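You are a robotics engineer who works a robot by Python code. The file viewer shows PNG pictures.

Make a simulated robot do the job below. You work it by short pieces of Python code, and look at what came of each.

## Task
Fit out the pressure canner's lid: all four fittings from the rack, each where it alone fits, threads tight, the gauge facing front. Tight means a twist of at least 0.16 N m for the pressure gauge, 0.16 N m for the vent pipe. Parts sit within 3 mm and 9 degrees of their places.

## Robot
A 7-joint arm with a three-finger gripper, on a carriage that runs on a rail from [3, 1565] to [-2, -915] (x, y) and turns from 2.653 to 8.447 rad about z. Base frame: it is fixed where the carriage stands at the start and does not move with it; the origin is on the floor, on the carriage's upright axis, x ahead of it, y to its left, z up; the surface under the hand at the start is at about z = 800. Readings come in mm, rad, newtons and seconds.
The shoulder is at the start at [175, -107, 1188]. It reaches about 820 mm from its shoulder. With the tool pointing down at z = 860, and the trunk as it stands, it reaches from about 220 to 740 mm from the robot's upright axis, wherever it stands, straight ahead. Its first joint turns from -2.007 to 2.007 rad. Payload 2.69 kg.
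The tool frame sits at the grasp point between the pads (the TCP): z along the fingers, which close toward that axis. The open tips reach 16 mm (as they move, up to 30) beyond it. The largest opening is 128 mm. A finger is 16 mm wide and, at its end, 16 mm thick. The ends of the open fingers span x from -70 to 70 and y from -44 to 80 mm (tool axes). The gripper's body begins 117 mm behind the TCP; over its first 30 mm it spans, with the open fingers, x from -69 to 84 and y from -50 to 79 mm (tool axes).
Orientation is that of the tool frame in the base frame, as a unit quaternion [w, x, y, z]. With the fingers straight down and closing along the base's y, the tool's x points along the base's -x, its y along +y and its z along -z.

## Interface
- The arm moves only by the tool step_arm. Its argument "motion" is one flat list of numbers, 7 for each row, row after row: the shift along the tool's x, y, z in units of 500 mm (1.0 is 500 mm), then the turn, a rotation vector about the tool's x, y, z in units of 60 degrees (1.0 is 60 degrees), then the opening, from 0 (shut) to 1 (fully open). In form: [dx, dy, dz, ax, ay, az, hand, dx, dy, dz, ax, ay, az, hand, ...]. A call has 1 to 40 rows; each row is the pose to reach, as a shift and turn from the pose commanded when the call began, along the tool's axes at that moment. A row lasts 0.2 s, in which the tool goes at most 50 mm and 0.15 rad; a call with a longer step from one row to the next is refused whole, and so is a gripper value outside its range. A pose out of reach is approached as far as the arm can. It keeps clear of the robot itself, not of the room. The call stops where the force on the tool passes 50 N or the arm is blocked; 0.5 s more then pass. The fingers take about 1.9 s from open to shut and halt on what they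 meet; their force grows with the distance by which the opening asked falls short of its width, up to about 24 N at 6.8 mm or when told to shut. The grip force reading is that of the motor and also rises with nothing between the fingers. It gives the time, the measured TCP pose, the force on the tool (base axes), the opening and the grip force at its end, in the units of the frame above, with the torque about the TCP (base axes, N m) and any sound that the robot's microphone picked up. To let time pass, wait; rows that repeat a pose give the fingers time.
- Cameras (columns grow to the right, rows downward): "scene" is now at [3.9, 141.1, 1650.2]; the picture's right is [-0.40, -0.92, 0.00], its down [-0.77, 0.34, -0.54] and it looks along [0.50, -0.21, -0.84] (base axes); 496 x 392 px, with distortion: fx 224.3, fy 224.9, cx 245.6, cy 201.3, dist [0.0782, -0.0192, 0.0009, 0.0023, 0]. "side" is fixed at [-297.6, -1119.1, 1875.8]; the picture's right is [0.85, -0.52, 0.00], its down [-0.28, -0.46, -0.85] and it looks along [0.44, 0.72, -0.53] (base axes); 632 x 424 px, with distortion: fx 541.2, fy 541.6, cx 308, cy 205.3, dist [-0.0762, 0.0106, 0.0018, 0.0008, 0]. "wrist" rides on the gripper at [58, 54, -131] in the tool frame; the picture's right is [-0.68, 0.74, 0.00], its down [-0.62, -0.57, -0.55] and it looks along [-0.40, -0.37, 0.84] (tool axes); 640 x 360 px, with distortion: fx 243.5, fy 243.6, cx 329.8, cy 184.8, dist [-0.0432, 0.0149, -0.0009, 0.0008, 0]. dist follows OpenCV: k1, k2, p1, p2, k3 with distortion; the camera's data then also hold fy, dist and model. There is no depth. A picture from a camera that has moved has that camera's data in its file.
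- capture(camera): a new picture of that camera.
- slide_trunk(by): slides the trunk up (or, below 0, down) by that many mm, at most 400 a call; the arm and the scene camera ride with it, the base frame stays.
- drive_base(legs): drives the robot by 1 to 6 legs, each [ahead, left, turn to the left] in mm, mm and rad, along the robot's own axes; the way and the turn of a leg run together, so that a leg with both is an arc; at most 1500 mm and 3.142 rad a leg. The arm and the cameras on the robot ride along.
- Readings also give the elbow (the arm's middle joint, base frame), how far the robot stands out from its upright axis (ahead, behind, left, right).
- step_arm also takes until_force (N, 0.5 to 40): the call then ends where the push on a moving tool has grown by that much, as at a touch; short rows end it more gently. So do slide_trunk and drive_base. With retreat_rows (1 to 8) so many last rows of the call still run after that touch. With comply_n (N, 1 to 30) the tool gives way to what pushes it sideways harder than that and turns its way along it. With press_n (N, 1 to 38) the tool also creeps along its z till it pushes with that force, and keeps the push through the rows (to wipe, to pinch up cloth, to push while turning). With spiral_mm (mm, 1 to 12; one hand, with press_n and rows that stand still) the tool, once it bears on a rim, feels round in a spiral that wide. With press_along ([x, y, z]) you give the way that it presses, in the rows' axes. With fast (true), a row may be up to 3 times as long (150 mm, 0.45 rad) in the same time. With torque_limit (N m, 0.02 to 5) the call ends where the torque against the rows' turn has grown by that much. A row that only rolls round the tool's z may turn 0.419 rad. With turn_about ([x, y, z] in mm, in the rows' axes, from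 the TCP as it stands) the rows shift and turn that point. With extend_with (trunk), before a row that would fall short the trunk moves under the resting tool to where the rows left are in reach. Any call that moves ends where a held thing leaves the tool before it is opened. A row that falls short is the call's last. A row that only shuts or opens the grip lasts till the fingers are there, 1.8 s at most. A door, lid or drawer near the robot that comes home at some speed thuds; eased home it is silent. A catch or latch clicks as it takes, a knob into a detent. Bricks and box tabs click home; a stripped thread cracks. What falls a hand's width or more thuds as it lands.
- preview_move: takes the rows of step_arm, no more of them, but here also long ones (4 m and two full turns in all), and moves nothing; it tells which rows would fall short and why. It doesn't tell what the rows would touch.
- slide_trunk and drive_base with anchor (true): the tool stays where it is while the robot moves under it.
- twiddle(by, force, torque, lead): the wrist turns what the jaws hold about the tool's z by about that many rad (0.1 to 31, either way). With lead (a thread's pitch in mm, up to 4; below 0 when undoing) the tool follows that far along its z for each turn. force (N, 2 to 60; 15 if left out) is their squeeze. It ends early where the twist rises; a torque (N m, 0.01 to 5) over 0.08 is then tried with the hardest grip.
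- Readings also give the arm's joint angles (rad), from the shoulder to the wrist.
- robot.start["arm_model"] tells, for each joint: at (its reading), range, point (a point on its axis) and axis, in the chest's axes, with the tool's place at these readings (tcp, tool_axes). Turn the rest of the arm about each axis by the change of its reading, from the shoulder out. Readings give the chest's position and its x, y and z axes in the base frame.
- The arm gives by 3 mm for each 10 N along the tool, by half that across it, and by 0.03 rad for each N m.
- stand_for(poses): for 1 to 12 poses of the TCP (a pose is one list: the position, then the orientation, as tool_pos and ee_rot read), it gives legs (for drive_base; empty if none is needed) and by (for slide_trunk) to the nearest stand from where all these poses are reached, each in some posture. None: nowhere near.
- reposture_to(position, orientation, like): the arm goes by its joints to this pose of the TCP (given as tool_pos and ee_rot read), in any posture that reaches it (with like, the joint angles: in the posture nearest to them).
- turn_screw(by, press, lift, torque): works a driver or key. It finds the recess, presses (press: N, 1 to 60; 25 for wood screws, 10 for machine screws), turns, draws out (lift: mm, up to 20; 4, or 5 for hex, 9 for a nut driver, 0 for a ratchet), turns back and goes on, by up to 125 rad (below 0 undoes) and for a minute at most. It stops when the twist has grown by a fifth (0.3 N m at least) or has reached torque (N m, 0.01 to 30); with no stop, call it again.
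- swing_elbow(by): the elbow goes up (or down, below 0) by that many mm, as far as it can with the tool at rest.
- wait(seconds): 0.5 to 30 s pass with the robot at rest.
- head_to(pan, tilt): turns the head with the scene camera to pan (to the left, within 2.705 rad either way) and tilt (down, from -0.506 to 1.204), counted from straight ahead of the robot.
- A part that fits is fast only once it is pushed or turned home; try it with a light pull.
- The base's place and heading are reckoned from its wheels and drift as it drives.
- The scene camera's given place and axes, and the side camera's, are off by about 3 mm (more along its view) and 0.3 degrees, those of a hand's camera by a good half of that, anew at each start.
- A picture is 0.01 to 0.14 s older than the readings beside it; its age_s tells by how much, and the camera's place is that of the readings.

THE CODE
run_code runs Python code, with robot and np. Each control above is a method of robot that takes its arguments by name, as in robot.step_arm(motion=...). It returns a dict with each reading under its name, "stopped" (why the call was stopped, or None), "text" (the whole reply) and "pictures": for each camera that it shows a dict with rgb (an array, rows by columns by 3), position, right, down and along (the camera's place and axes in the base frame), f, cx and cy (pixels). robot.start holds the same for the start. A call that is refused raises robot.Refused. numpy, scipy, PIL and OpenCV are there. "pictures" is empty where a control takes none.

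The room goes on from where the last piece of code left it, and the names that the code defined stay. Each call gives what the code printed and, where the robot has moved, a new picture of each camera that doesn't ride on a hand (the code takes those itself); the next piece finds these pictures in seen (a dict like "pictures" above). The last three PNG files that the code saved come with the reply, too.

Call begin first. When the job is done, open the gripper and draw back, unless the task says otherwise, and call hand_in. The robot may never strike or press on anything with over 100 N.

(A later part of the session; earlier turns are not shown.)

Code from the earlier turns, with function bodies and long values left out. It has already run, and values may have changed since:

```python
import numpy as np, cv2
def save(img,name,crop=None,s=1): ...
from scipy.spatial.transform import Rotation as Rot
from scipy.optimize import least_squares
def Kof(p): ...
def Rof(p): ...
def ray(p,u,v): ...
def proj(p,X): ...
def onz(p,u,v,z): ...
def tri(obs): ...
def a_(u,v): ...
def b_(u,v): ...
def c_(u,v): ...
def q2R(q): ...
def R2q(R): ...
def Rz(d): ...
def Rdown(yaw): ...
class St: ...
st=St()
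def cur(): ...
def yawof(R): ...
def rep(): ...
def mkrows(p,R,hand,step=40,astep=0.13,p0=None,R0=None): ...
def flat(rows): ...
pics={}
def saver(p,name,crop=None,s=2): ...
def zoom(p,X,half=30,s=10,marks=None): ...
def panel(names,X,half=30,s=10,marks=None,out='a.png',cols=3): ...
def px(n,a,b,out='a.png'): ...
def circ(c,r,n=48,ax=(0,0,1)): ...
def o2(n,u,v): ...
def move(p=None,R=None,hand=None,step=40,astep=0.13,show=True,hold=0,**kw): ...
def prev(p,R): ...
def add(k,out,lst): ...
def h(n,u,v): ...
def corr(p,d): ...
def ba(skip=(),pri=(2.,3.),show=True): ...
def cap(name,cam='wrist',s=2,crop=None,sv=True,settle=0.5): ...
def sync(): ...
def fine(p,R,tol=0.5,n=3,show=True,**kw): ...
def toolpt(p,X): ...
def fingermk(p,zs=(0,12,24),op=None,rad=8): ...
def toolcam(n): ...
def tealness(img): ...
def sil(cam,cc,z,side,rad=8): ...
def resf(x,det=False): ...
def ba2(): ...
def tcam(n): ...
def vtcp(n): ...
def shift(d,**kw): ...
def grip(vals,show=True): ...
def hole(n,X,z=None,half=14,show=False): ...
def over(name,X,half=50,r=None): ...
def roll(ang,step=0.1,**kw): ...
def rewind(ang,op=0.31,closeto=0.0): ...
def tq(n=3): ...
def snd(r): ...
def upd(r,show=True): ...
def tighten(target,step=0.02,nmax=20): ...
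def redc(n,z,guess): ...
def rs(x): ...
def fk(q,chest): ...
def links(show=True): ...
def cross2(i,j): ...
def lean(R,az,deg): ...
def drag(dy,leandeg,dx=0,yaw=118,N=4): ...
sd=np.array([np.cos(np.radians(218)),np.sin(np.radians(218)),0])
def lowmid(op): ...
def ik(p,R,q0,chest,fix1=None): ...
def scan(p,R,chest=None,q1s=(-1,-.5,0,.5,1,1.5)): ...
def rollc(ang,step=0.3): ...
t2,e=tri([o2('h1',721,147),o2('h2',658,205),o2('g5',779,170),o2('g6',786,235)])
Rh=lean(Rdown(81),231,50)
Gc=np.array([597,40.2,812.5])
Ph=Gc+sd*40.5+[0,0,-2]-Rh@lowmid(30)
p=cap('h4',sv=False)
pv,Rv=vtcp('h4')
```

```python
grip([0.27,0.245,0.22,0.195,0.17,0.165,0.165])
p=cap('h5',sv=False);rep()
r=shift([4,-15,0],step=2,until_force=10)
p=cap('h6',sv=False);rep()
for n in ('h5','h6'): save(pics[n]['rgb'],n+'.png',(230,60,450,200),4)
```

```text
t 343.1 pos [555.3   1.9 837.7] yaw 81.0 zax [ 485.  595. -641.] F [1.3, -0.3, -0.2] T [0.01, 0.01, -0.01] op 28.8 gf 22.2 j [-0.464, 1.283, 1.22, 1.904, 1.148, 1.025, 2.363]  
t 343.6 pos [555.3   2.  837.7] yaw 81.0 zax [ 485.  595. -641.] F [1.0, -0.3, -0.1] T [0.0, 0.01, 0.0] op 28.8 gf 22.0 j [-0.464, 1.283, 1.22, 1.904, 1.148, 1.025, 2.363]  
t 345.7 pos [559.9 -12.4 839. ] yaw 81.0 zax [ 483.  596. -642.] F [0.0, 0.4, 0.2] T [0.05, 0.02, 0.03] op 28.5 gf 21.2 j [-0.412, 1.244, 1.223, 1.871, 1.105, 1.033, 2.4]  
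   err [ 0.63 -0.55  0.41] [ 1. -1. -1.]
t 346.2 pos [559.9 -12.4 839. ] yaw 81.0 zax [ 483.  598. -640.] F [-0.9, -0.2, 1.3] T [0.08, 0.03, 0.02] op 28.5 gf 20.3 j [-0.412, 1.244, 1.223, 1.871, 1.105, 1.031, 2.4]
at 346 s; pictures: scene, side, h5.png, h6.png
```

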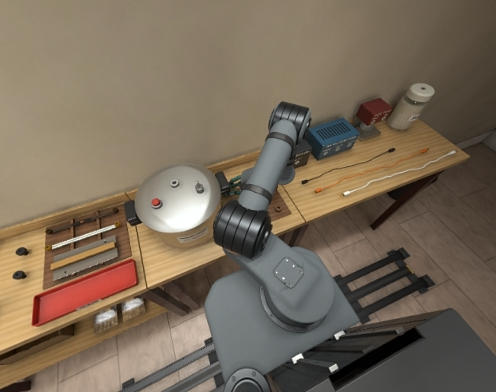

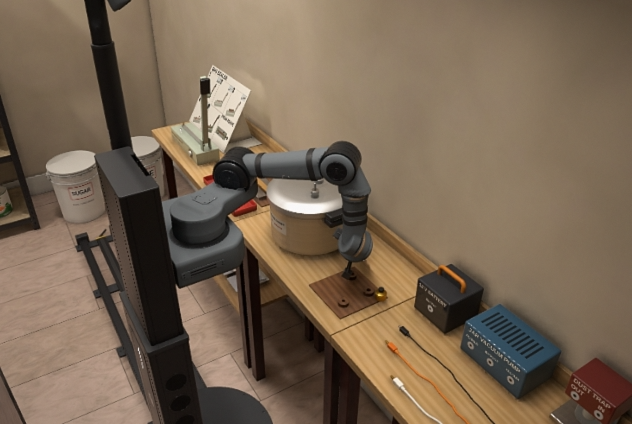

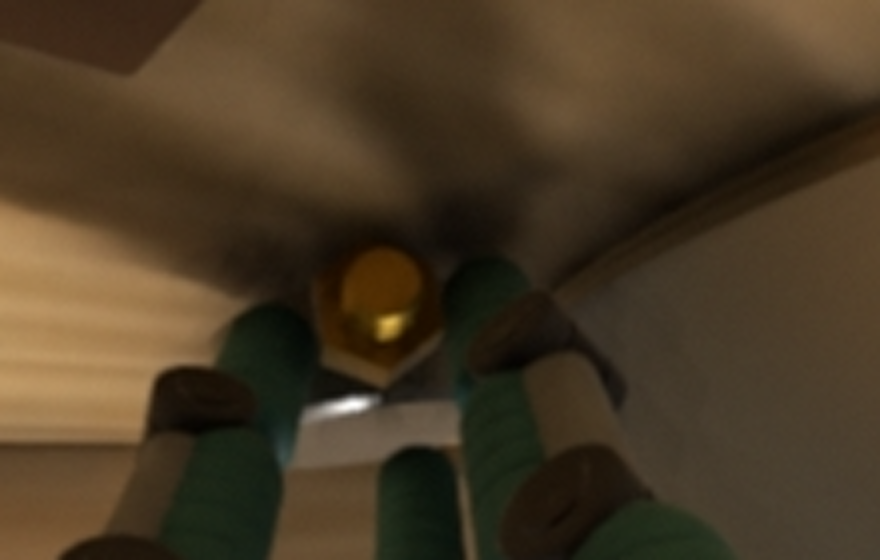

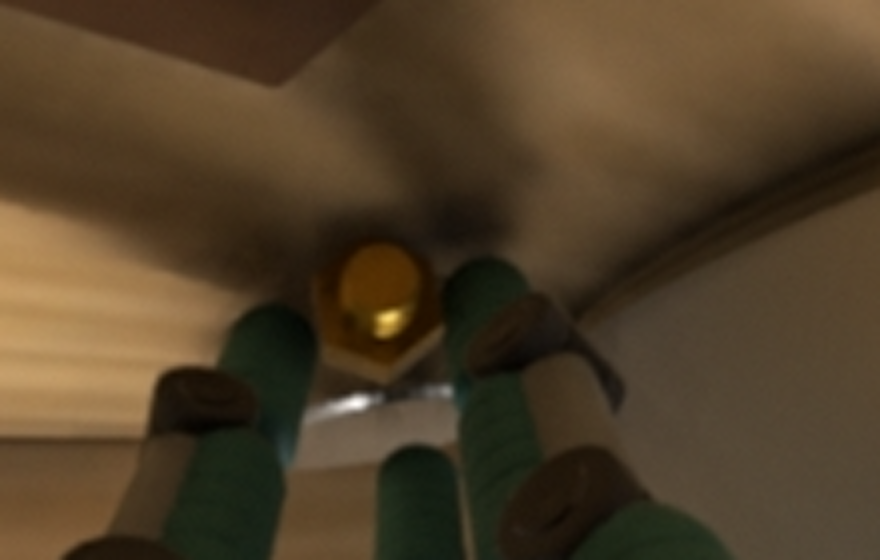

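```python
r=shift([0,-40,0],step=4,until_force=8)
p0,R0=st.cmd;hx=p0+R0@lowmid(28.5)
R1=Rz(-20)@R0;p1=hx+[-3,-52,0]-R1@lowmid(28.5)
prev(p1,R1)
r=move(p1,R1,step=4,astep=0.03,until_force=8);links()
p=cap('h7');rep()
```

```text
t 348.6 pos [559.6 -53.2 838.5] yaw 81.0 zax [ 483.  598. -640.] F [-0.8, 0.7, 0.5] T [0.09, 0.07, 0.03] op 28.2 gf 20.5 j [-0.291, 1.185, 1.232, 1.812, 0.998, 1.052, 2.459]  
   err [ 0.33 -1.35 -0.09] [ 4. -1. -0.]
every row is in reach
t 351.5 pos [552.1 -98.7 839.1] yaw 60.8 zax [ 663.  391. -638.] F [-0.4, 1.1, 2.9] T [0.06, 0.02, 0.03] op 25.1 gf 11.4 j [-0.387, 1.419, 1.218, 1.936, 1.307, 1.028, 2.325]  
   err [-0.57  1.    0.51] [-0. -7. -5.]
  sh [ 205.   59. 1184.] el [ 349. -182. 1251.] j5 [ 367. -212. 1176.] j6 [ 366. -210. 1017.] j7 [ 412. -182.  972.] out 591.0
t 352.1 pos [552.2 -98.9 839.1] yaw 61.0 zax [ 661.  396. -637.] F [-1.4, 1.5, 3.9] T [0.11, -0.06, 0.05] op 25.1 gf 12.0 j [-0.387, 1.417, 1.216, 1.936, 1.307, 1.026, 2.328]
at 352 s; pictures: scene, side, h7.png
```

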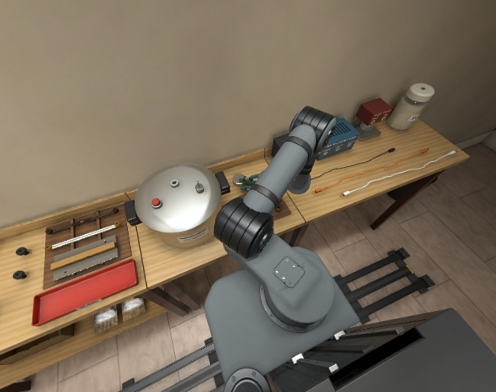

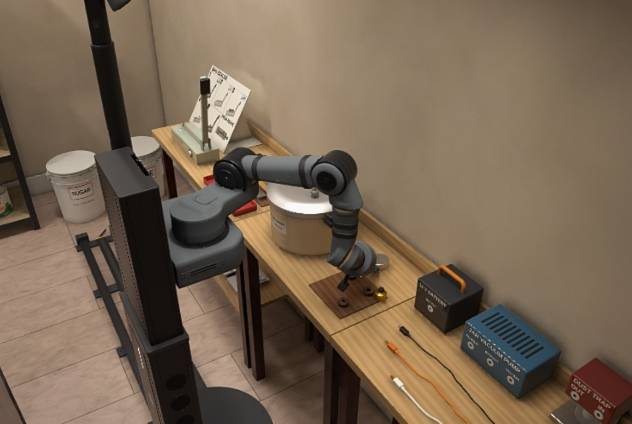

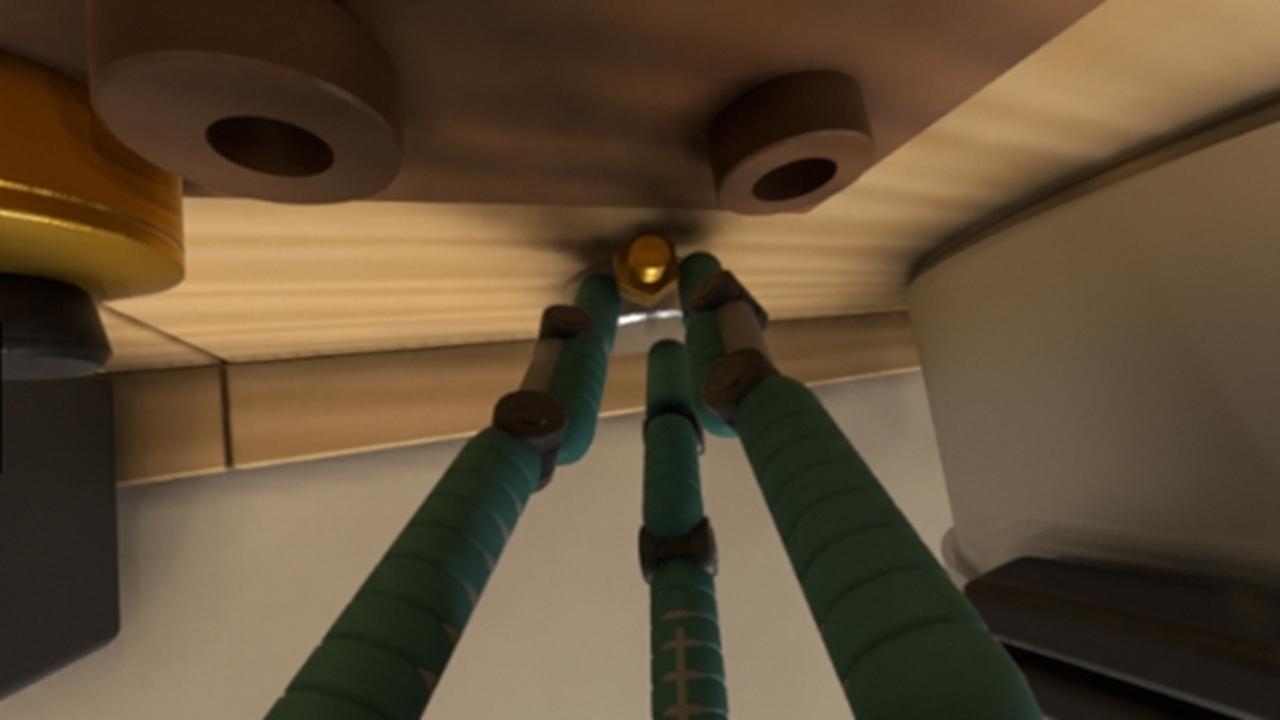

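```python
grip([0.24,0.29,0.31])
shift([-6,-4,45],step=6)
shift([0,0,110],step=20);links()
rollc(-np.radians(229));links()
print(yawof(st.cmd[1]))
Rg=Rdown(-70)
prev([590,-80,990],Rg)
move([590,-80,990],Rg,astep=0.08);links()
```

```text
t 353.6 pos [551.9 -99.  839.2] yaw 61.0 zax [ 660.  395. -639.] F [-0.2, -1.0, 0.2] T [-0.03, 0.04, 0.01] op 39.6 gf 0.7 j [-0.387, 1.419, 1.215, 1.939, 1.307, 1.026, 2.327]  
t 355.6 pos [ 546.3 -104.6  883.2] yaw 60.9 zax [ 660.  394. -639.] F [-0.6, -0.1, -0.1] T [0.03, -0.01, 0.03] op 39.6 gf 0.1 j [-0.361, 1.414, 1.061, 2.046, 1.248, 1.026, 2.388]  
   err [-0.37 -0.9  -0.39] [ 2. -4. -2.]
t 357.3 pos [ 546.  -105.7  992.8] yaw 60.9 zax [ 660.  392. -641.] F [-0.1, -0.9, 0.3] T [-0.03, 0.0, 0.03] op 39.6 gf 0.1 j [-0.274, 1.319, 0.665, 2.217, 1.065, 1.059, 2.665]  
   err [-0.67 -2.   -0.79] [-1. -4. -3.]
  sh [ 210.   41. 1185.] el [ 313. -136. 1390.] j5 [ 340. -182. 1327.] j6 [ 360. -217. 1173.] j7 [ 406. -189. 1129.] out 589.0
t 360.5 pos [ 548.2 -104.   993.8] yaw -69.9 zax [ 658.  397. -640.] F [0.3, 0.1, 0.7] T [0.0, -0.02, 0.08] op 39.6 gf 0.0 j [-0.981, 1.997, 0.878, 1.641, 0.799, 1.196, -0.953]  
  sh [ 148.  132. 1185.] el [ 276.  -75. 1342.] j5 [ 314. -136. 1301.] j6 [ 363. -215. 1173.] j7 [ 409. -187. 1128.] out 593.0
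-70.0
every row is in reach
t 363.1 pos [587.8 -83.5 990.1] yaw -70.4 zax [    2.    -1. -1000.] F [-0.3, 0.7, 0.2] T [0.03, -0.06, -0.01] op 39.6 gf 0.1 j [-0.681, 1.1, 0.784, 1.344, -0.325, 1.185, 0.483]  
   err [-2.2 -3.5  0.1] [-1. -2. -6.]
  sh [ 183.  100. 1185.] el [ 391.    7. 1364.] j5 [ 466.  -26. 1354.] j6 [ 588.  -81. 1270.] j7 [ 589.  -81. 1200.] out 653.0
at 363 s; pictures: scene, side
```

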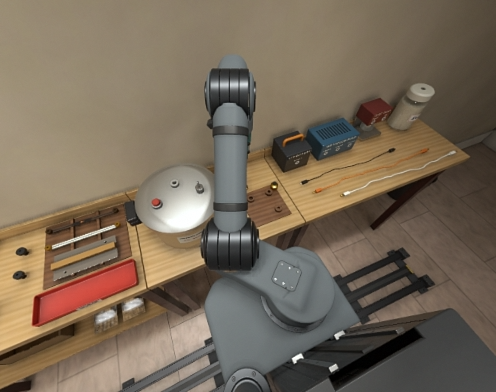

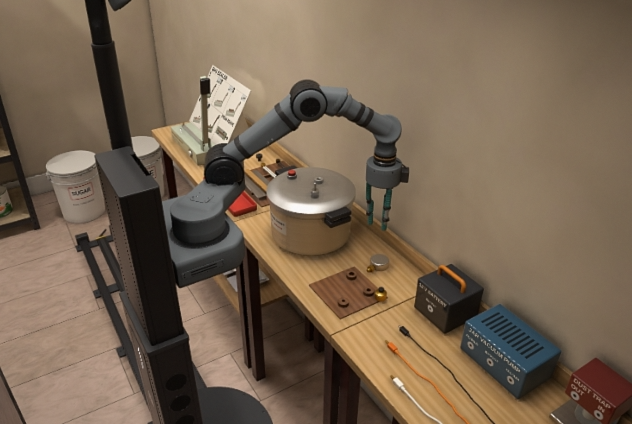

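```python
sync()
move([598,-80,900],Rg,hand=0.62,step=15);links()
p=cap('k1',sv=False);rep()
panel(['k1'],[590,-85,815],half=70,s=7)
```

```text
t 365.0 pos [599.8 -77.7 900.7] yaw -69.8 zax [    0.     0. -1000.] F [-0.8, -0.5, 0.6] T [-0.01, -0.03, 0.0] op 79.8 gf 0.0 j [-0.693, 1.094, 0.976, 1.323, -0.262, 0.984, 0.557]  
   err [1.8 2.3 0.7] [0. 0. 4.]
  sh [ 180.  100. 1177.] el [ 417.   -1. 1309.] j5 [ 490.  -32. 1285.] j6 [ 599.  -78. 1180.] j7 [ 599.  -78. 1110.] out 664.0
t 365.5 pos [599.7 -77.9 900.8] yaw -69.8 zax [    2.    -1. -1000.] F [1.4, 0.0, 0.1] T [0.02, -0.01, 0.0] op 79.8 gf 0.2 j [-0.695, 1.096, 0.976, 1.323, -0.262, 0.983, 0.557]
at 365 s; pictures: scene, side, a.png
```

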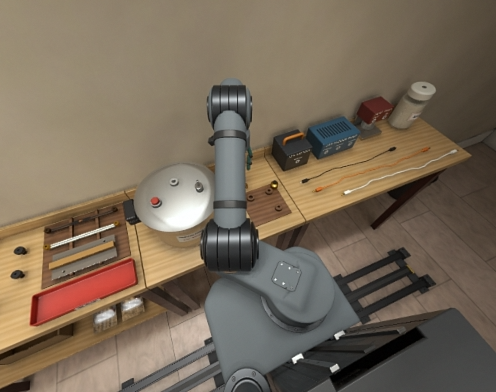

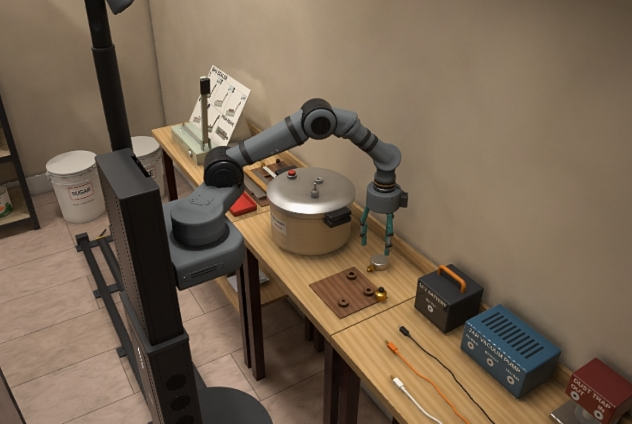

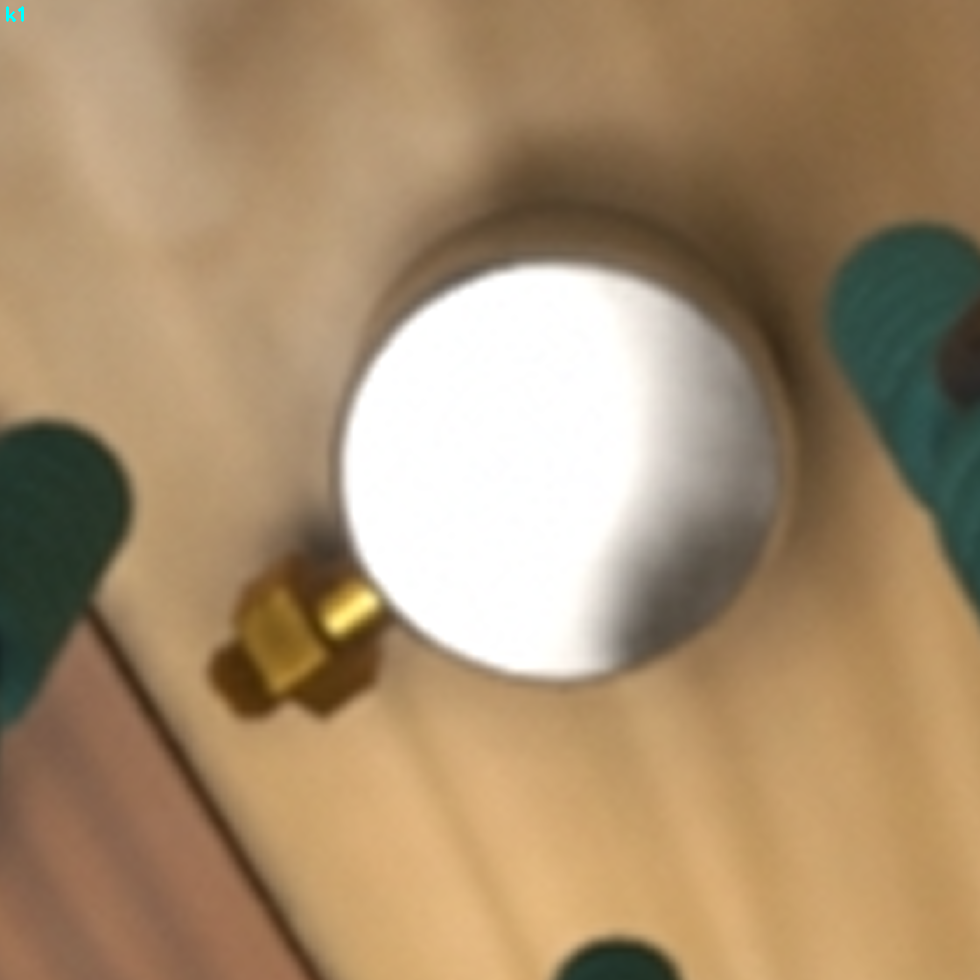

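```python
def fitc(n,pts,z,out='a.png'):
    W=np.array([onz(*px(n,a,b,out),z)[:2] for a,b in pts])
    s=least_squares(lambda x:np.linalg.norm(W-x[:2],axis=1)-x[2],np.r_[W.mean(0),25]);return np.r_[s.x[:2],z],s.x[2],s.fun
C,rr,f=fitc('k1',[(340,465),(550,262),(778,480),(560,682),(400,325),(715,325),(405,620),(720,612)],825);print(C,rr,f)
t=onz(*px('k1',240,682),813);d=t-C;s_az=np.degrees(np.arctan2(d[1],d[0]));print(t,s_az,np.linalg.norm(d[:2]))
def gmodel(c,n,s,hexrot=0):
    # c: disc centre, n: unit normal from back to face, s: stem direction
    c=np.array(c,float);w=np.cross(n,s)
    hx=lambda L:np.array([c+s*L+12.2*((1-u)*(np.cos(a)*n+np.sin(a)*w)+u*(np.cos(a+np.pi/3)*n+np.sin(a+np.pi/3)*w)) for a in np.arange(6)*np.pi/3 for u in np.arange(6)/6])
    return [(circ(c-n*12,27.6,ax=n),(255,0,0)),(circ(c+n*11,29,ax=n),(0,255,0)),(hx(38),(255,0,255)),(hx(49.5),(255,255,0)),(circ(c+s*59,6,ax=s,n=24),(0,255,255))]
sd=np.array([np.cos(np.radians(s_az)),np.sin(np.radians(s_az)),0]);Gc=np.r_[C[:2],813]
panel(['k1'],[590,-85,815],half=70,s=7,marks=gmodel(Gc,np.array([0,0,-1.]),sd),out='b.png')
print(vtcp('k1')[0],yawof(vtcp('k1')[1]))
```

```text
[599.93 -83.95 825.  ] 28.08896269367507 [-0.19  0.1  -0.07  0.3   0.2  -0.11 -0.18 -0.06]
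[544.16 -98.53 813.  ] -165.34547871779625 57.64938839080243
[598.5  -77.7  899.81] -69.90230925398146
at 365 s; pictures: b.png
```

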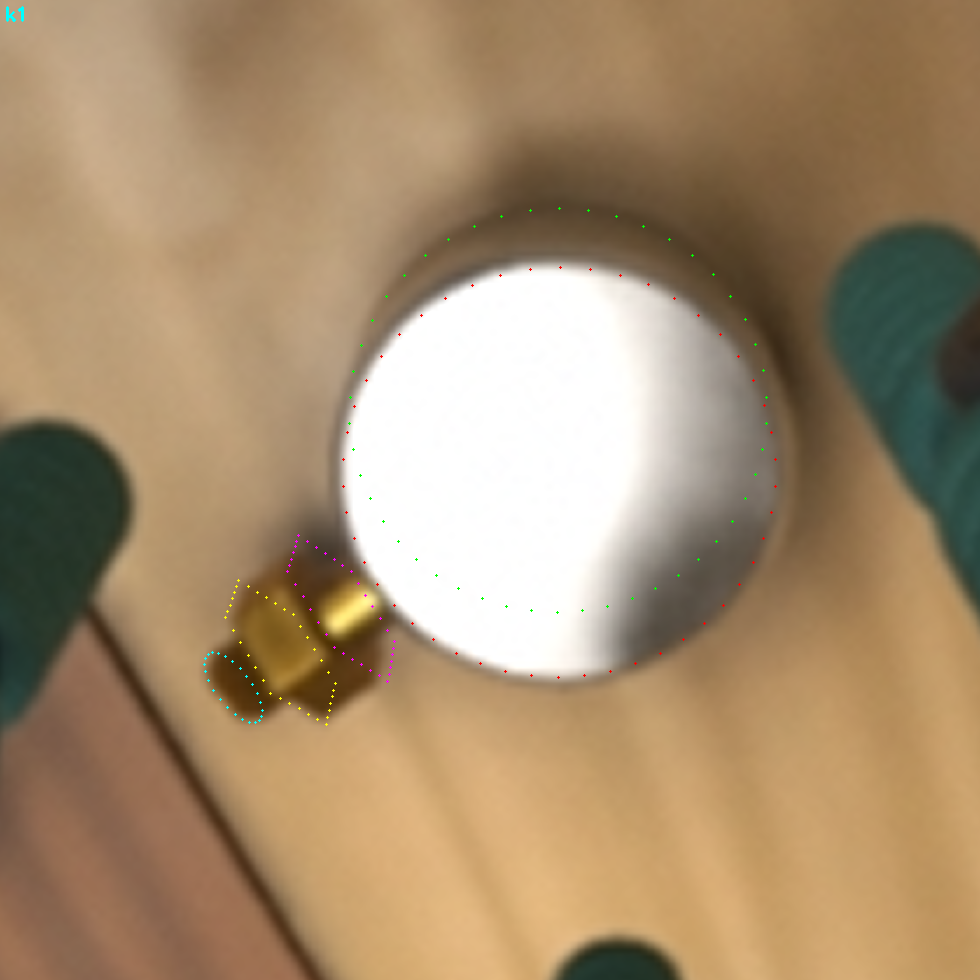

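```python
pv,Rv=vtcp('k1')
Rg=Rz(s_az+90-yawof(Rv))@st.cmd[1]
move(st.cmd[0]+np.r_[(C-pv)[:2],-35],Rg,hand=0.6,step=10)
r=shift([0,0,832.8-pv[2]+35],step=3,until_force=3)
p=cap('k2',sv=False);rep();pv,Rv=vtcp('k2');print(pv,yawof(Rv),Rv[:,2]*1000)
sdv=Rv@[0,-1,0]
panel(['k2'],[590,-85,815],half=80,s=6,marks=gmodel(np.r_[pv[:2],813],np.array([0,0,-1.]),sdv),out='a.png')
```

```text
t 366.7 pos [601.8 -83.4 865.8] yaw -75.2 zax [   -1.     8. -1000.] F [0.0, -0.4, 0.2] T [0.0, 0.02, 0.0] op 76.6 gf 0.0 j [-0.677, 1.094, 1.07, 1.286, -0.232, 0.922, 0.644]  
   err [2.37 2.85 0.8 ] [8. 1. 4.]
t 369.3 pos [602.1 -83.6 831.9] yaw -75.2 zax [   -1.     8. -1000.] F [0.4, -0.2, 0.7] T [-0.01, 0.01, 0.02] op 76.4 gf 0.1 j [-0.672, 1.086, 1.15, 1.262, -0.211, 0.853, 0.665]  
   err [ 2.67  2.65 -1.09] [8. 1. 4.]
t 369.8 pos [601.9 -83.6 832.2] yaw -75.2 zax [    0.    10. -1000.] F [-0.6, -0.3, 0.9] T [-0.01, -0.02, -0.01] op 76.6 gf 0.1 j [-0.674, 1.087, 1.148, 1.262, -0.211, 0.853, 0.665]  
[600.99 -83.08 832.04] -75.12274860656419 [  -0.79    8.7  -999.92]
at 370 s; pictures: scene, side, a.png
```

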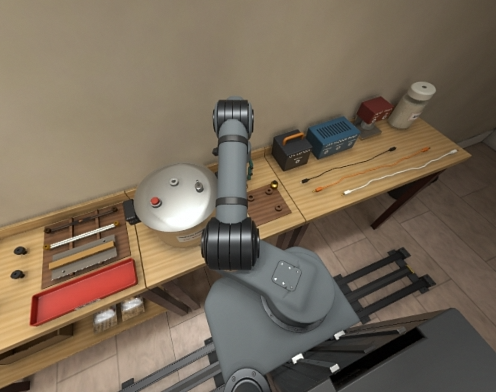

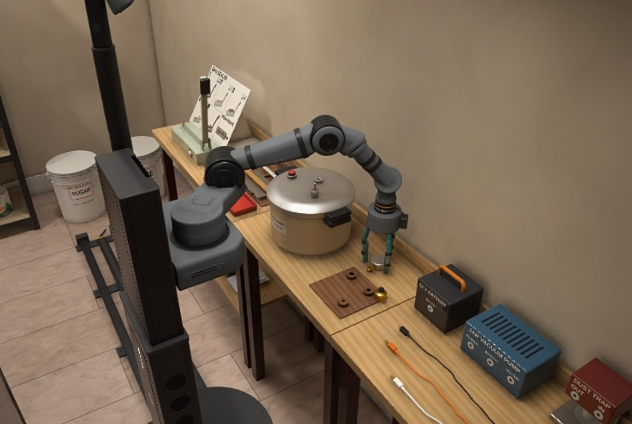

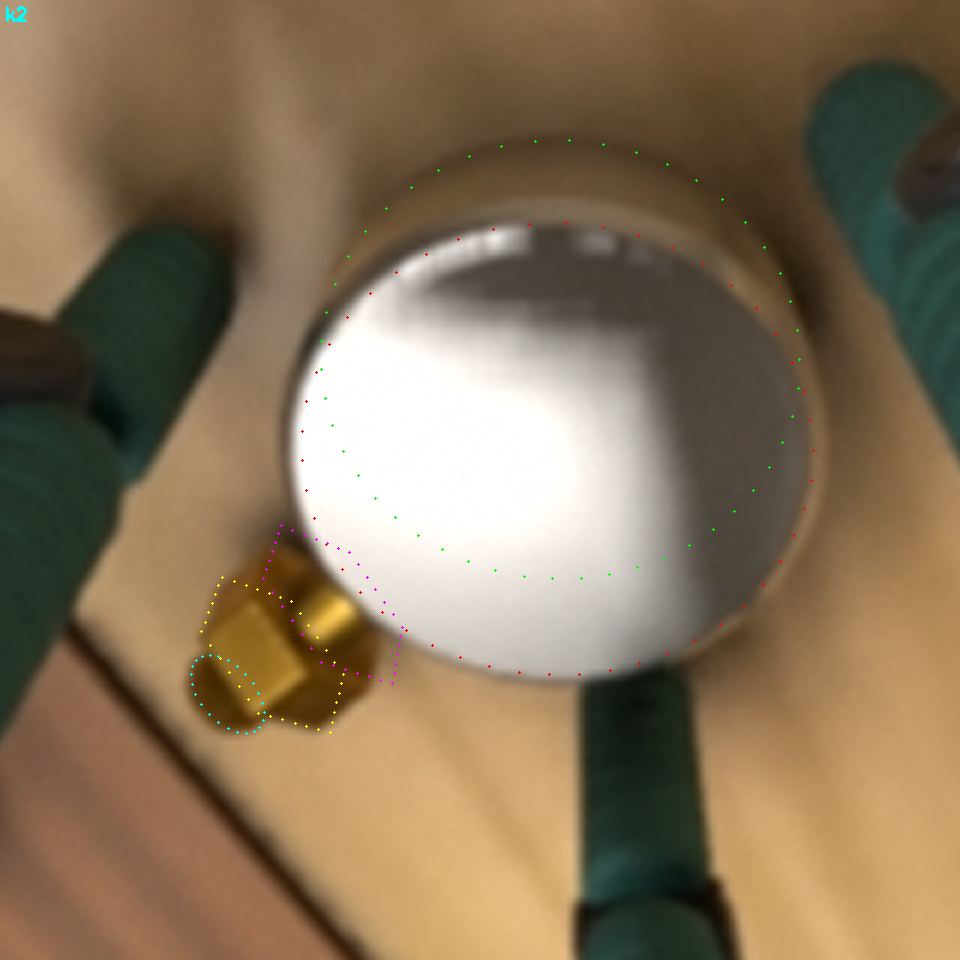

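```python
move(st.cmd[0]+[-0.6,-0.5,0.5],Rot.from_rotvec([-0.007,0,0]).as_matrix()@st.cmd[1])
grip([0.55,0.52,0.49,0.46,0.43,0.4,0.36,0.3,0.3])
p=cap('k3',sv=False);rep()
shift([0,0,40],step=6)
p=cap('k4',sv=False);rep();print(st.r['mean force'])
gz=19.5
panel([tcam('k3'),tcam('k4')],[0,-10,15],half=70,s=6,marks=gmodel([0,0,gz],np.array([0,0,1.]),np.array([0,-1.,0])),out='a.png')
```

```text
t 370.3 pos [600.5 -84.2 832. ] yaw -75.1 zax [    7.    -0. -1000.] F [-0.4, -0.3, -0.2] T [0.0, -0.03, -0.01] op 76.6 gf 0.0 j [-0.689, 1.103, 1.145, 1.276, -0.218, 0.833, 0.681]  
   err [ 1.67  2.55 -1.49] [ 6. -7.  5.]
t 372.6 pos [600.7 -84.2 832.1] yaw -75.1 zax [    8.    -3. -1000.] F [-0.8, -0.4, -0.6] T [-0.02, -0.01, 0.01] op 59.4 gf 22.9 j [-0.689, 1.103, 1.143, 1.276, -0.218, 0.833, 0.681]  
t 373.1 pos [600.7 -84.2 832.1] yaw -75.1 zax [    8.    -3. -1000.] F [-0.1, 0.0, -0.2] T [0.0, 0.0, -0.03] op 59.4 gf 22.7 j [-0.689, 1.103, 1.143, 1.276, -0.218, 0.833, 0.681]  
t 374.8 pos [600.9 -85.5 873.5] yaw -75.1 zax [    6.    -2. -1000.] F [-0.4, -0.6, -1.6] T [-0.03, -0.03, 0.01] op 59.4 gf 23.3 j [-0.684, 1.098, 1.038, 1.311, -0.243, 0.915, 0.656]  
   err [2.07 1.25 0.01] [ 5. -6.  5.]
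t 375.3 pos [600.9 -85.5 874. ] yaw -75.1 zax [    6.    -2. -1000.] F [-0.2, -0.1, -1.8] T [0.0, -0.05, -0.02] op 59.4 gf 23.1 j [-0.684, 1.098, 1.038, 1.312, -0.243, 0.915, 0.656]  
[-0.19, -0.07, -1.09]
at 375 s; pictures: scene, side, a.png
```

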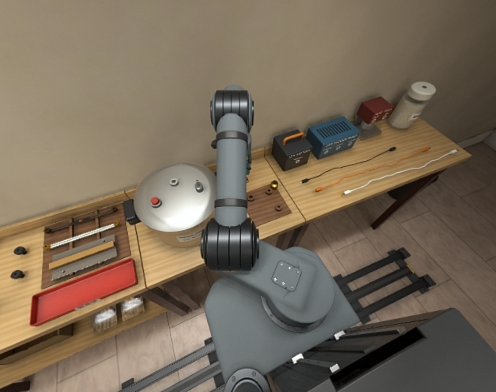

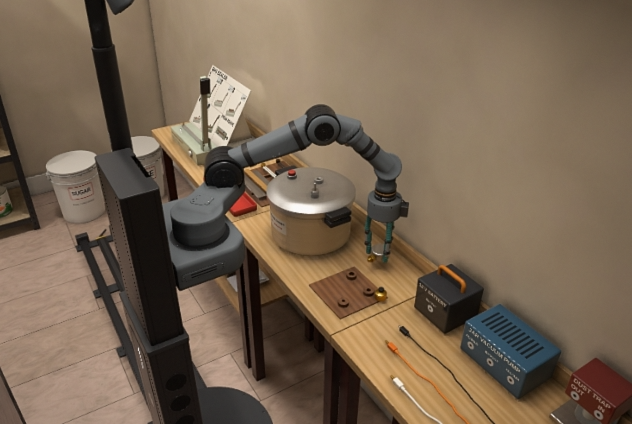

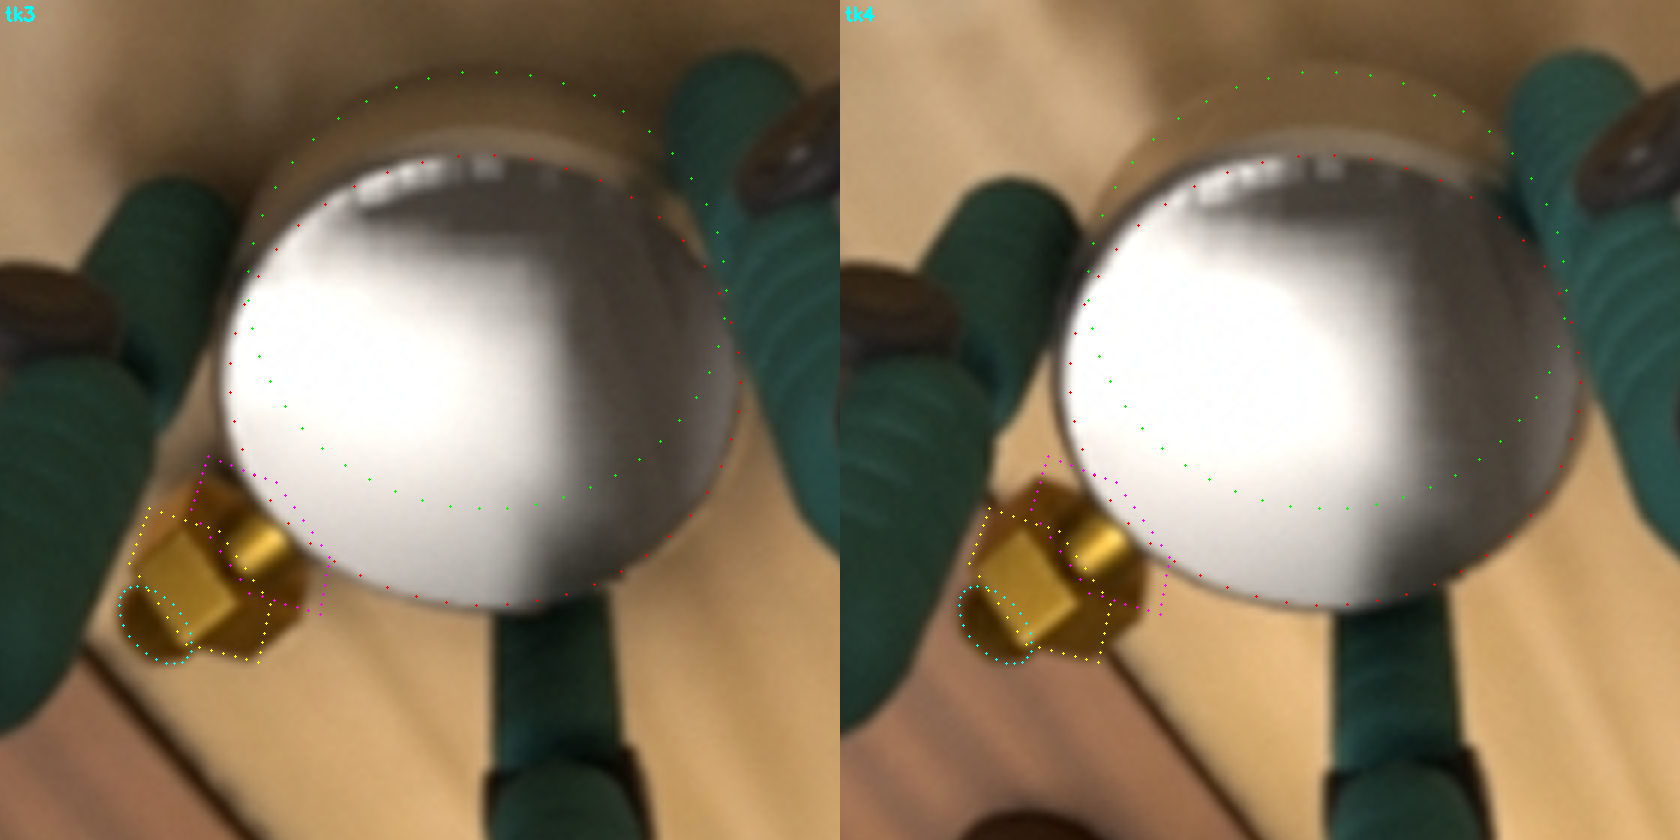

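```python
def Rhor(phi):
    z=np.array([np.cos(np.radians(phi)),np.sin(np.radians(phi)),0]);y=np.array([0,0,1.]);return np.c_[np.cross(y,z),y,z]
tipT=np.array([0,-59,19.5])
HG=np.array([537.8,178.0,1008.4])
for phi in (108,88):
    R=Rhor(phi);P=HG-R@tipT;print(phi,P);scan(P,R,q1s=(-.7,0,.7,1.3))
```

```text
108 [ 543.83  159.45 1067.4 ]
[ 0.    0.25  1.19  1.43  0.2   2.34 -1.98] [ 487.  -70. 1251.]
[ 0.    0.25  1.19  1.43 -1.21 -2.34  2.89] [ 487.  -70. 1251.]
[ 0.7  -0.69  1.25  1.25  0.53  2.2  -1.73] [ 463. -105. 1234.]
[ 0.7  -0.69  1.25  1.25 -1.06 -2.2   2.96] [ 463. -105. 1234.]
88 [ 537.12  158.51 1067.4 ]
[-0.7   1.27  1.16  1.52  0.27  2.26 -1.98] [ 413.  -48. 1260.]
[-0.7   1.27  1.16  1.52 -1.24 -2.26  2.79] [ 413.  -48. 1260.]
[ 0.    0.37  1.04  1.96  0.59  1.98 -2.08] [ 464.  -97. 1293.]
[ 0.    0.37  1.04  1.96 -1.25 -1.98  2.36] [ 464.  -96. 1293.]
[ 0.7  -0.64  1.05  1.89  0.93  1.92 -1.99] [ 446. -117. 1289.]
[ 0.7  -0.64  1.05  1.89 -0.97 -1.92  2.39] [ 446. -117. 1289.]
[ 1.3  -1.37  1.19  1.43  1.08  1.84 -1.63] [ 380. -132. 1251.]
[ 1.3  -1.37  1.19  1.43 -0.9  -1.84  2.67] [ 380. -132. 1252.]
at 375 s; pictures: none, as the robot has not moved
```

```python
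sync()
move([560,-110,1000],Rdown(-75),step=25)
move([500,-60,1130],Rdown(10),step=25,astep=0.1);links()
prev([520,60,1150],Rhor(100))
move([510,0,1140],lean(Rdown(10),-80,45),step=20,astep=0.08);links()
move([520,60,1150],Rhor(100),step=20,astep=0.08);links()
p=cap('k5');rep()
```

```text
t 377.0 pos [ 560.6 -109.2  999.6] yaw -75.1 zax [   -4.    -5. -1000.] F [0.7, -0.3, -1.8] T [0.0, 0.08, -0.01] op 59.4 gf 22.9 j [-0.639, 1.131, 0.691, 1.447, -0.33, 1.178, 0.501]  
   err [ 0.6  0.8 -0.4] [-5.  4. -2.]
t 380.4 pos [ 500.8  -59.2 1130.4] yaw 9.9 zax [   -5.    -6. -1000.] F [-0.5, 0.4, -1.5] T [0.01, 0.0, 0.03] op 59.4 gf 22.8 j [-0.541, 0.96, 0.243, 1.632, -0.447, 1.506, -1.028]  
   err [0.8 0.8 0.4] [-7.  5. -2.]
  sh [ 195.   80. 1175.] el [ 290.   39. 1446.] j5 [ 364.    5. 1457.] j6 [ 502.  -56. 1409.] j7 [ 502.  -57. 1339.] out 566.0
every row is in reach
t 382.8 pos [ 511.2    3.  1141.1] yaw 9.6 zax [-120.  698. -706.] F [0.1, -0.8, -1.2] T [0.0, -0.02, -0.07] op 59.4 gf 22.8 j [-0.168, 0.756, 0.513, 1.515, -0.169, 2.096, -1.566]  
   err [1.2 3.  1.1] [ 2.  2. -7.]
  sh [ 215.   26. 1175.] el [ 358.  -69. 1408.] j5 [ 427. -115. 1407.] j6 [ 545. -194. 1337.] j7 [ 537. -145. 1287.] out 597.0
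t 385.3 pos [ 522.6   61.8 1148.6] yaw 9.7 zax [-170.  985.   -1.] F [0.2, 0.3, -1.8] T [-0.05, -0.03, 0.02] op 59.4 gf 23.2 j [0.005, 0.539, 0.927, 1.609, -0.075, 2.55, -2.112]  
   err [ 2.6  1.8 -1.4] [-2.  1. -3.]
  sh [ 217.   -1. 1177.] el [ 432. -131. 1322.] j5 [ 493. -168. 1280.] j6 [ 570. -215. 1150.] j7 [ 558. -146. 1150.] out 631.0
t 385.8 pos [ 521.3   62.3 1149.3] yaw 9.6 zax [-171.  985.   -4.] F [-1.0, -0.8, -1.3] T [-0.03, -0.02, -0.04] op 59.4 gf 23.0 j [0.002, 0.543, 0.925, 1.613, -0.073, 2.546, -2.11]
at 386 s; pictures: scene, side, k5.png
```

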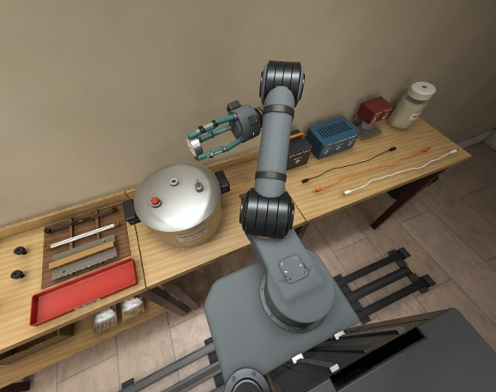

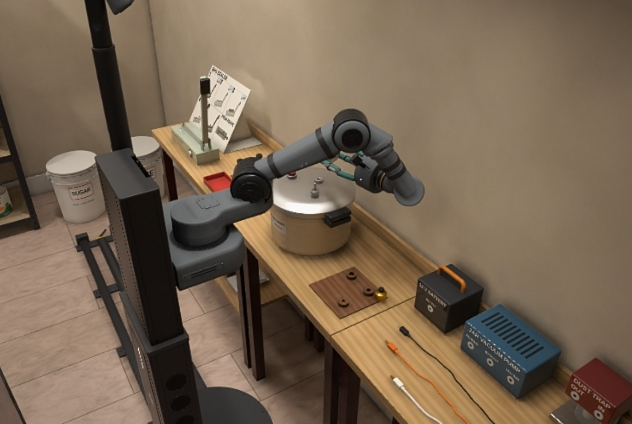

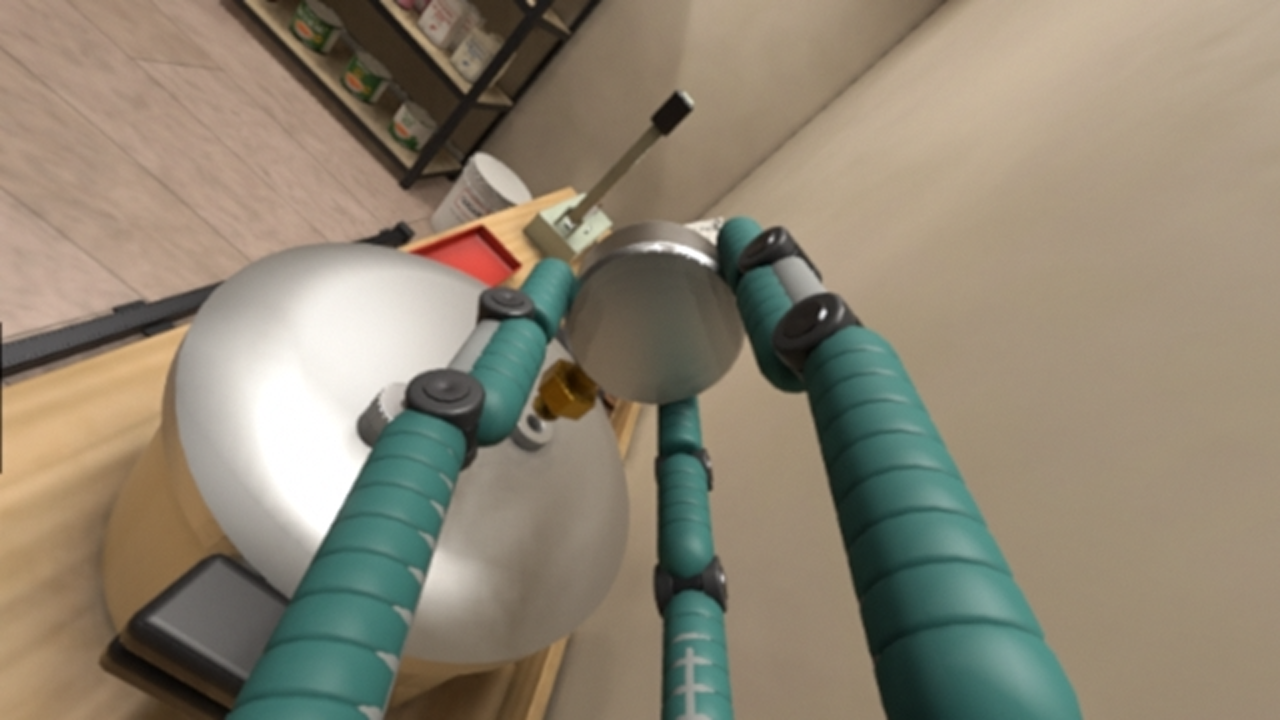

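```python
sync()
R=Rhor(105);P=HG-R@tipT
move(P+[-3,-10,50],R,step=15);links()
move(P+[0,0,20],R,step=8);links()
p=cap('k6',sv=False);rep();pv,Rv=vtcp('k6');print('tip',pv+Rv@tipT,'stem dir',Rv[:,1]*1000)
C,rr,o,q=hole('k6',HG);print(C,rr,q)
tp=pv+Rv@tipT
panel(['k6'],HG+[0,0,15],half=45,s=10,marks=gmodel(pv+Rv@[0,0,19.5],Rv[:,2],-Rv[:,1])+[(circ(C,7),(255,0,0)),(circ([*tp[:2],HG[2]],7),(0,255,0))])
```

```text
t 387.6 pos [ 539.1  149.4 1116.3] yaw 14.6 zax [-255.  967.    0.] F [-0.9, 0.2, -1.3] T [-0.03, 0.0, -0.02] op 59.4 gf 23.0 j [-0.159, 0.513, 1.04, 1.527, 0.11, 2.424, -2.007]  
   err [-0.75  0.24 -1.1 ] [-0.  3. -4.]
  sh [ 215.   24. 1177.] el [ 464.  -68. 1292.] j5 [ 529.  -92. 1249.] j6 [ 610. -122. 1116.] j7 [ 592.  -54. 1116.] out 671.0
t 388.9 pos [ 542.9  159.2 1087.3] yaw 14.8 zax [-258.  966.    0.] F [-0.1, -0.2, 0.3] T [-0.02, -0.04, 0.02] op 59.4 gf 23.2 j [-0.175, 0.51, 1.124, 1.484, 0.157, 2.368, -2.0]  
   err [ 0.05  0.04 -0.1 ] [-0.  3. -1.]
  sh [ 214.   27. 1177.] el [ 473.  -63. 1270.] j5 [ 538.  -86. 1223.] j6 [ 614. -112. 1087.] j7 [ 596.  -44. 1087.] out 674.0
t 389.4 pos [ 543.1  159.4 1087.1] yaw 14.6 zax [-255.  967.    0.] F [-0.8, -0.3, -1.5] T [-0.04, -0.02, 0.04] op 59.4 gf 22.6 j [-0.176, 0.51, 1.124, 1.485, 0.159, 2.367, -2.0]  
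tip [ 536.08  178.28 1027.98] stem dir [   3.99   -0.94 1000.01]
[ 536.93  175.32 1008.4 ] 7.798867859242502 0.05434558015988067
at 389 s; pictures: scene, side, a.png
```

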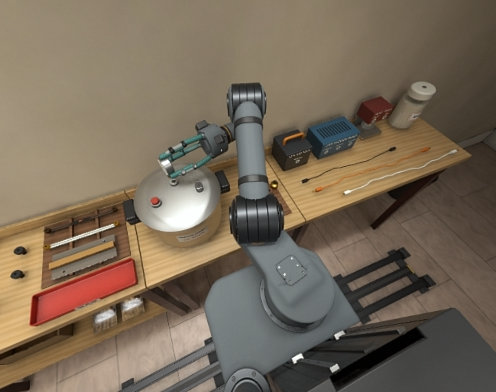

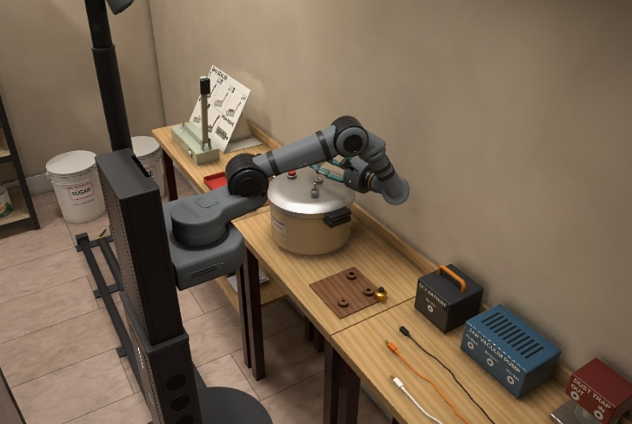

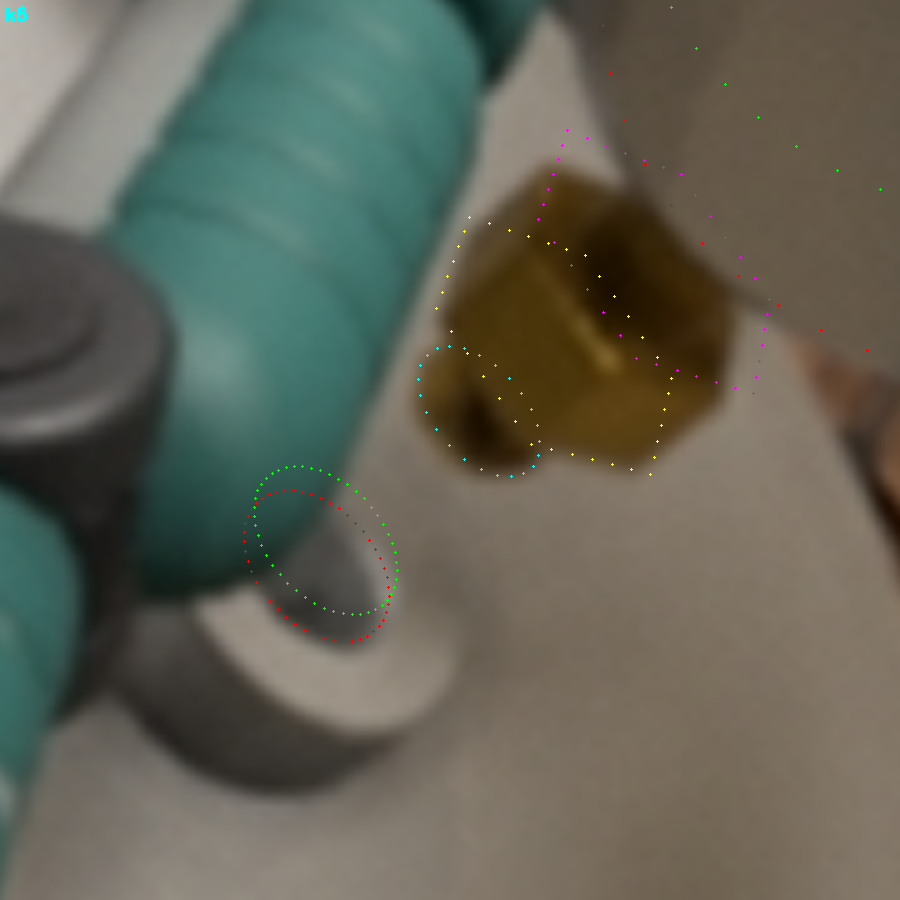

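```python
def fit2(n,inner,outer,z,out='a.png'):
    A=np.array([onz(*px(n,a,b,out),z)[:2] for a,b in inner]);B=np.array([onz(*px(n,a,b,out),z)[:2] for a,b in outer])
    s=least_squares(lambda x:np.r_[np.linalg.norm(A-x[:2],axis=1)-x[2],np.linalg.norm(B-x[:2],axis=1)-x[3],(x[2]-7)*.5,(x[3]-14.3)*.3],np.r_[HG[:2],7,14]);return s.x,s.fun
for z in (1006.5,1008.4):
    x,f=fit2('k6',[(345,645),(378,620),(365,570),(335,525),(280,600)],[(200,605),(290,700),(380,732),(452,680)],z);print(z,x,f,x[:2]-tp[:2])
x,f=fit2('k6',[(345,645),(378,620),(365,570),(335,525),(280,600)],[(200,605),(290,700),(380,732),(452,680)],1007)
shift(np.r_[x[:2]-tp[:2],-12],step=4)
r=shift([0,0,-16],step=1.2,until_force=2.5)
p=cap('k7',sv=False);rep();pv,Rv=vtcp('k7');tp=pv+Rv@tipT;print('tip',tp)
panel(['k7'],HG+[0,0,5],half=35,s=12,marks=[(circ(tp,6),(0,255,255)),(circ([*tp[:2],1007],14.3),(0,255,0))],out='b.png')
```

```text
1006.5 [538.35 176.83   5.75  13.59] [ 0.28 -0.09 -0.84  0.49 -0.15 -0.15 -0.38  0.29  0.18 -0.62 -0.21] [ 2.27 -1.46]
1008.4 [538.11 174.58   5.68  13.41] [ 0.28 -0.09 -0.84  0.47 -0.15 -0.16 -0.38  0.28  0.17 -0.66 -0.27] [ 2.03 -3.7 ]
t 390.6 pos [ 545.4  156.8 1075.6] yaw 14.8 zax [-258.  966.    0.] F [0.0, 0.6, -1.3] T [-0.01, -0.02, -0.04] op 59.4 gf 22.6 j [-0.164, 0.497, 1.162, 1.45, 0.161, 2.361, -2.002]  
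   err [ 0.34 -0.32  0.2 ] [-0.  3. -1.]
   EXTRA {'stopped in row 11': "the force on the tool changed by as much as was asked; the commanded pose now lies on the row's line, as far along as the tool got"}
t 393.3 pos [ 544.6  157.4 1065. ] yaw 14.8 zax [-257.  966.    3.] F [0.2, 1.0, -1.0] T [0.03, 0.01, 0.01] op 59.4 gf 22.5 j [-0.162, 0.496, 1.19, 1.44, 0.169, 2.347, -2.005] STOP stopped in row 11: the force on the tool changed by as much as was asked; the commanded pose now lies on the row's line, as far along as the tool got
t 393.8 pos [ 544.7  157.4 1065.1] yaw 14.7 zax [-257.  966.    3.] F [-1.2, 0.6, -0.1] T [0.04, 0.02, 0.0] op 59.4 gf 22.6 j [-0.162, 0.496, 1.19, 1.44, 0.169, 2.347, -2.005]  
tip [ 538.73  175.67 1007.66]
at 394 s; pictures: scene, side, b.png
```

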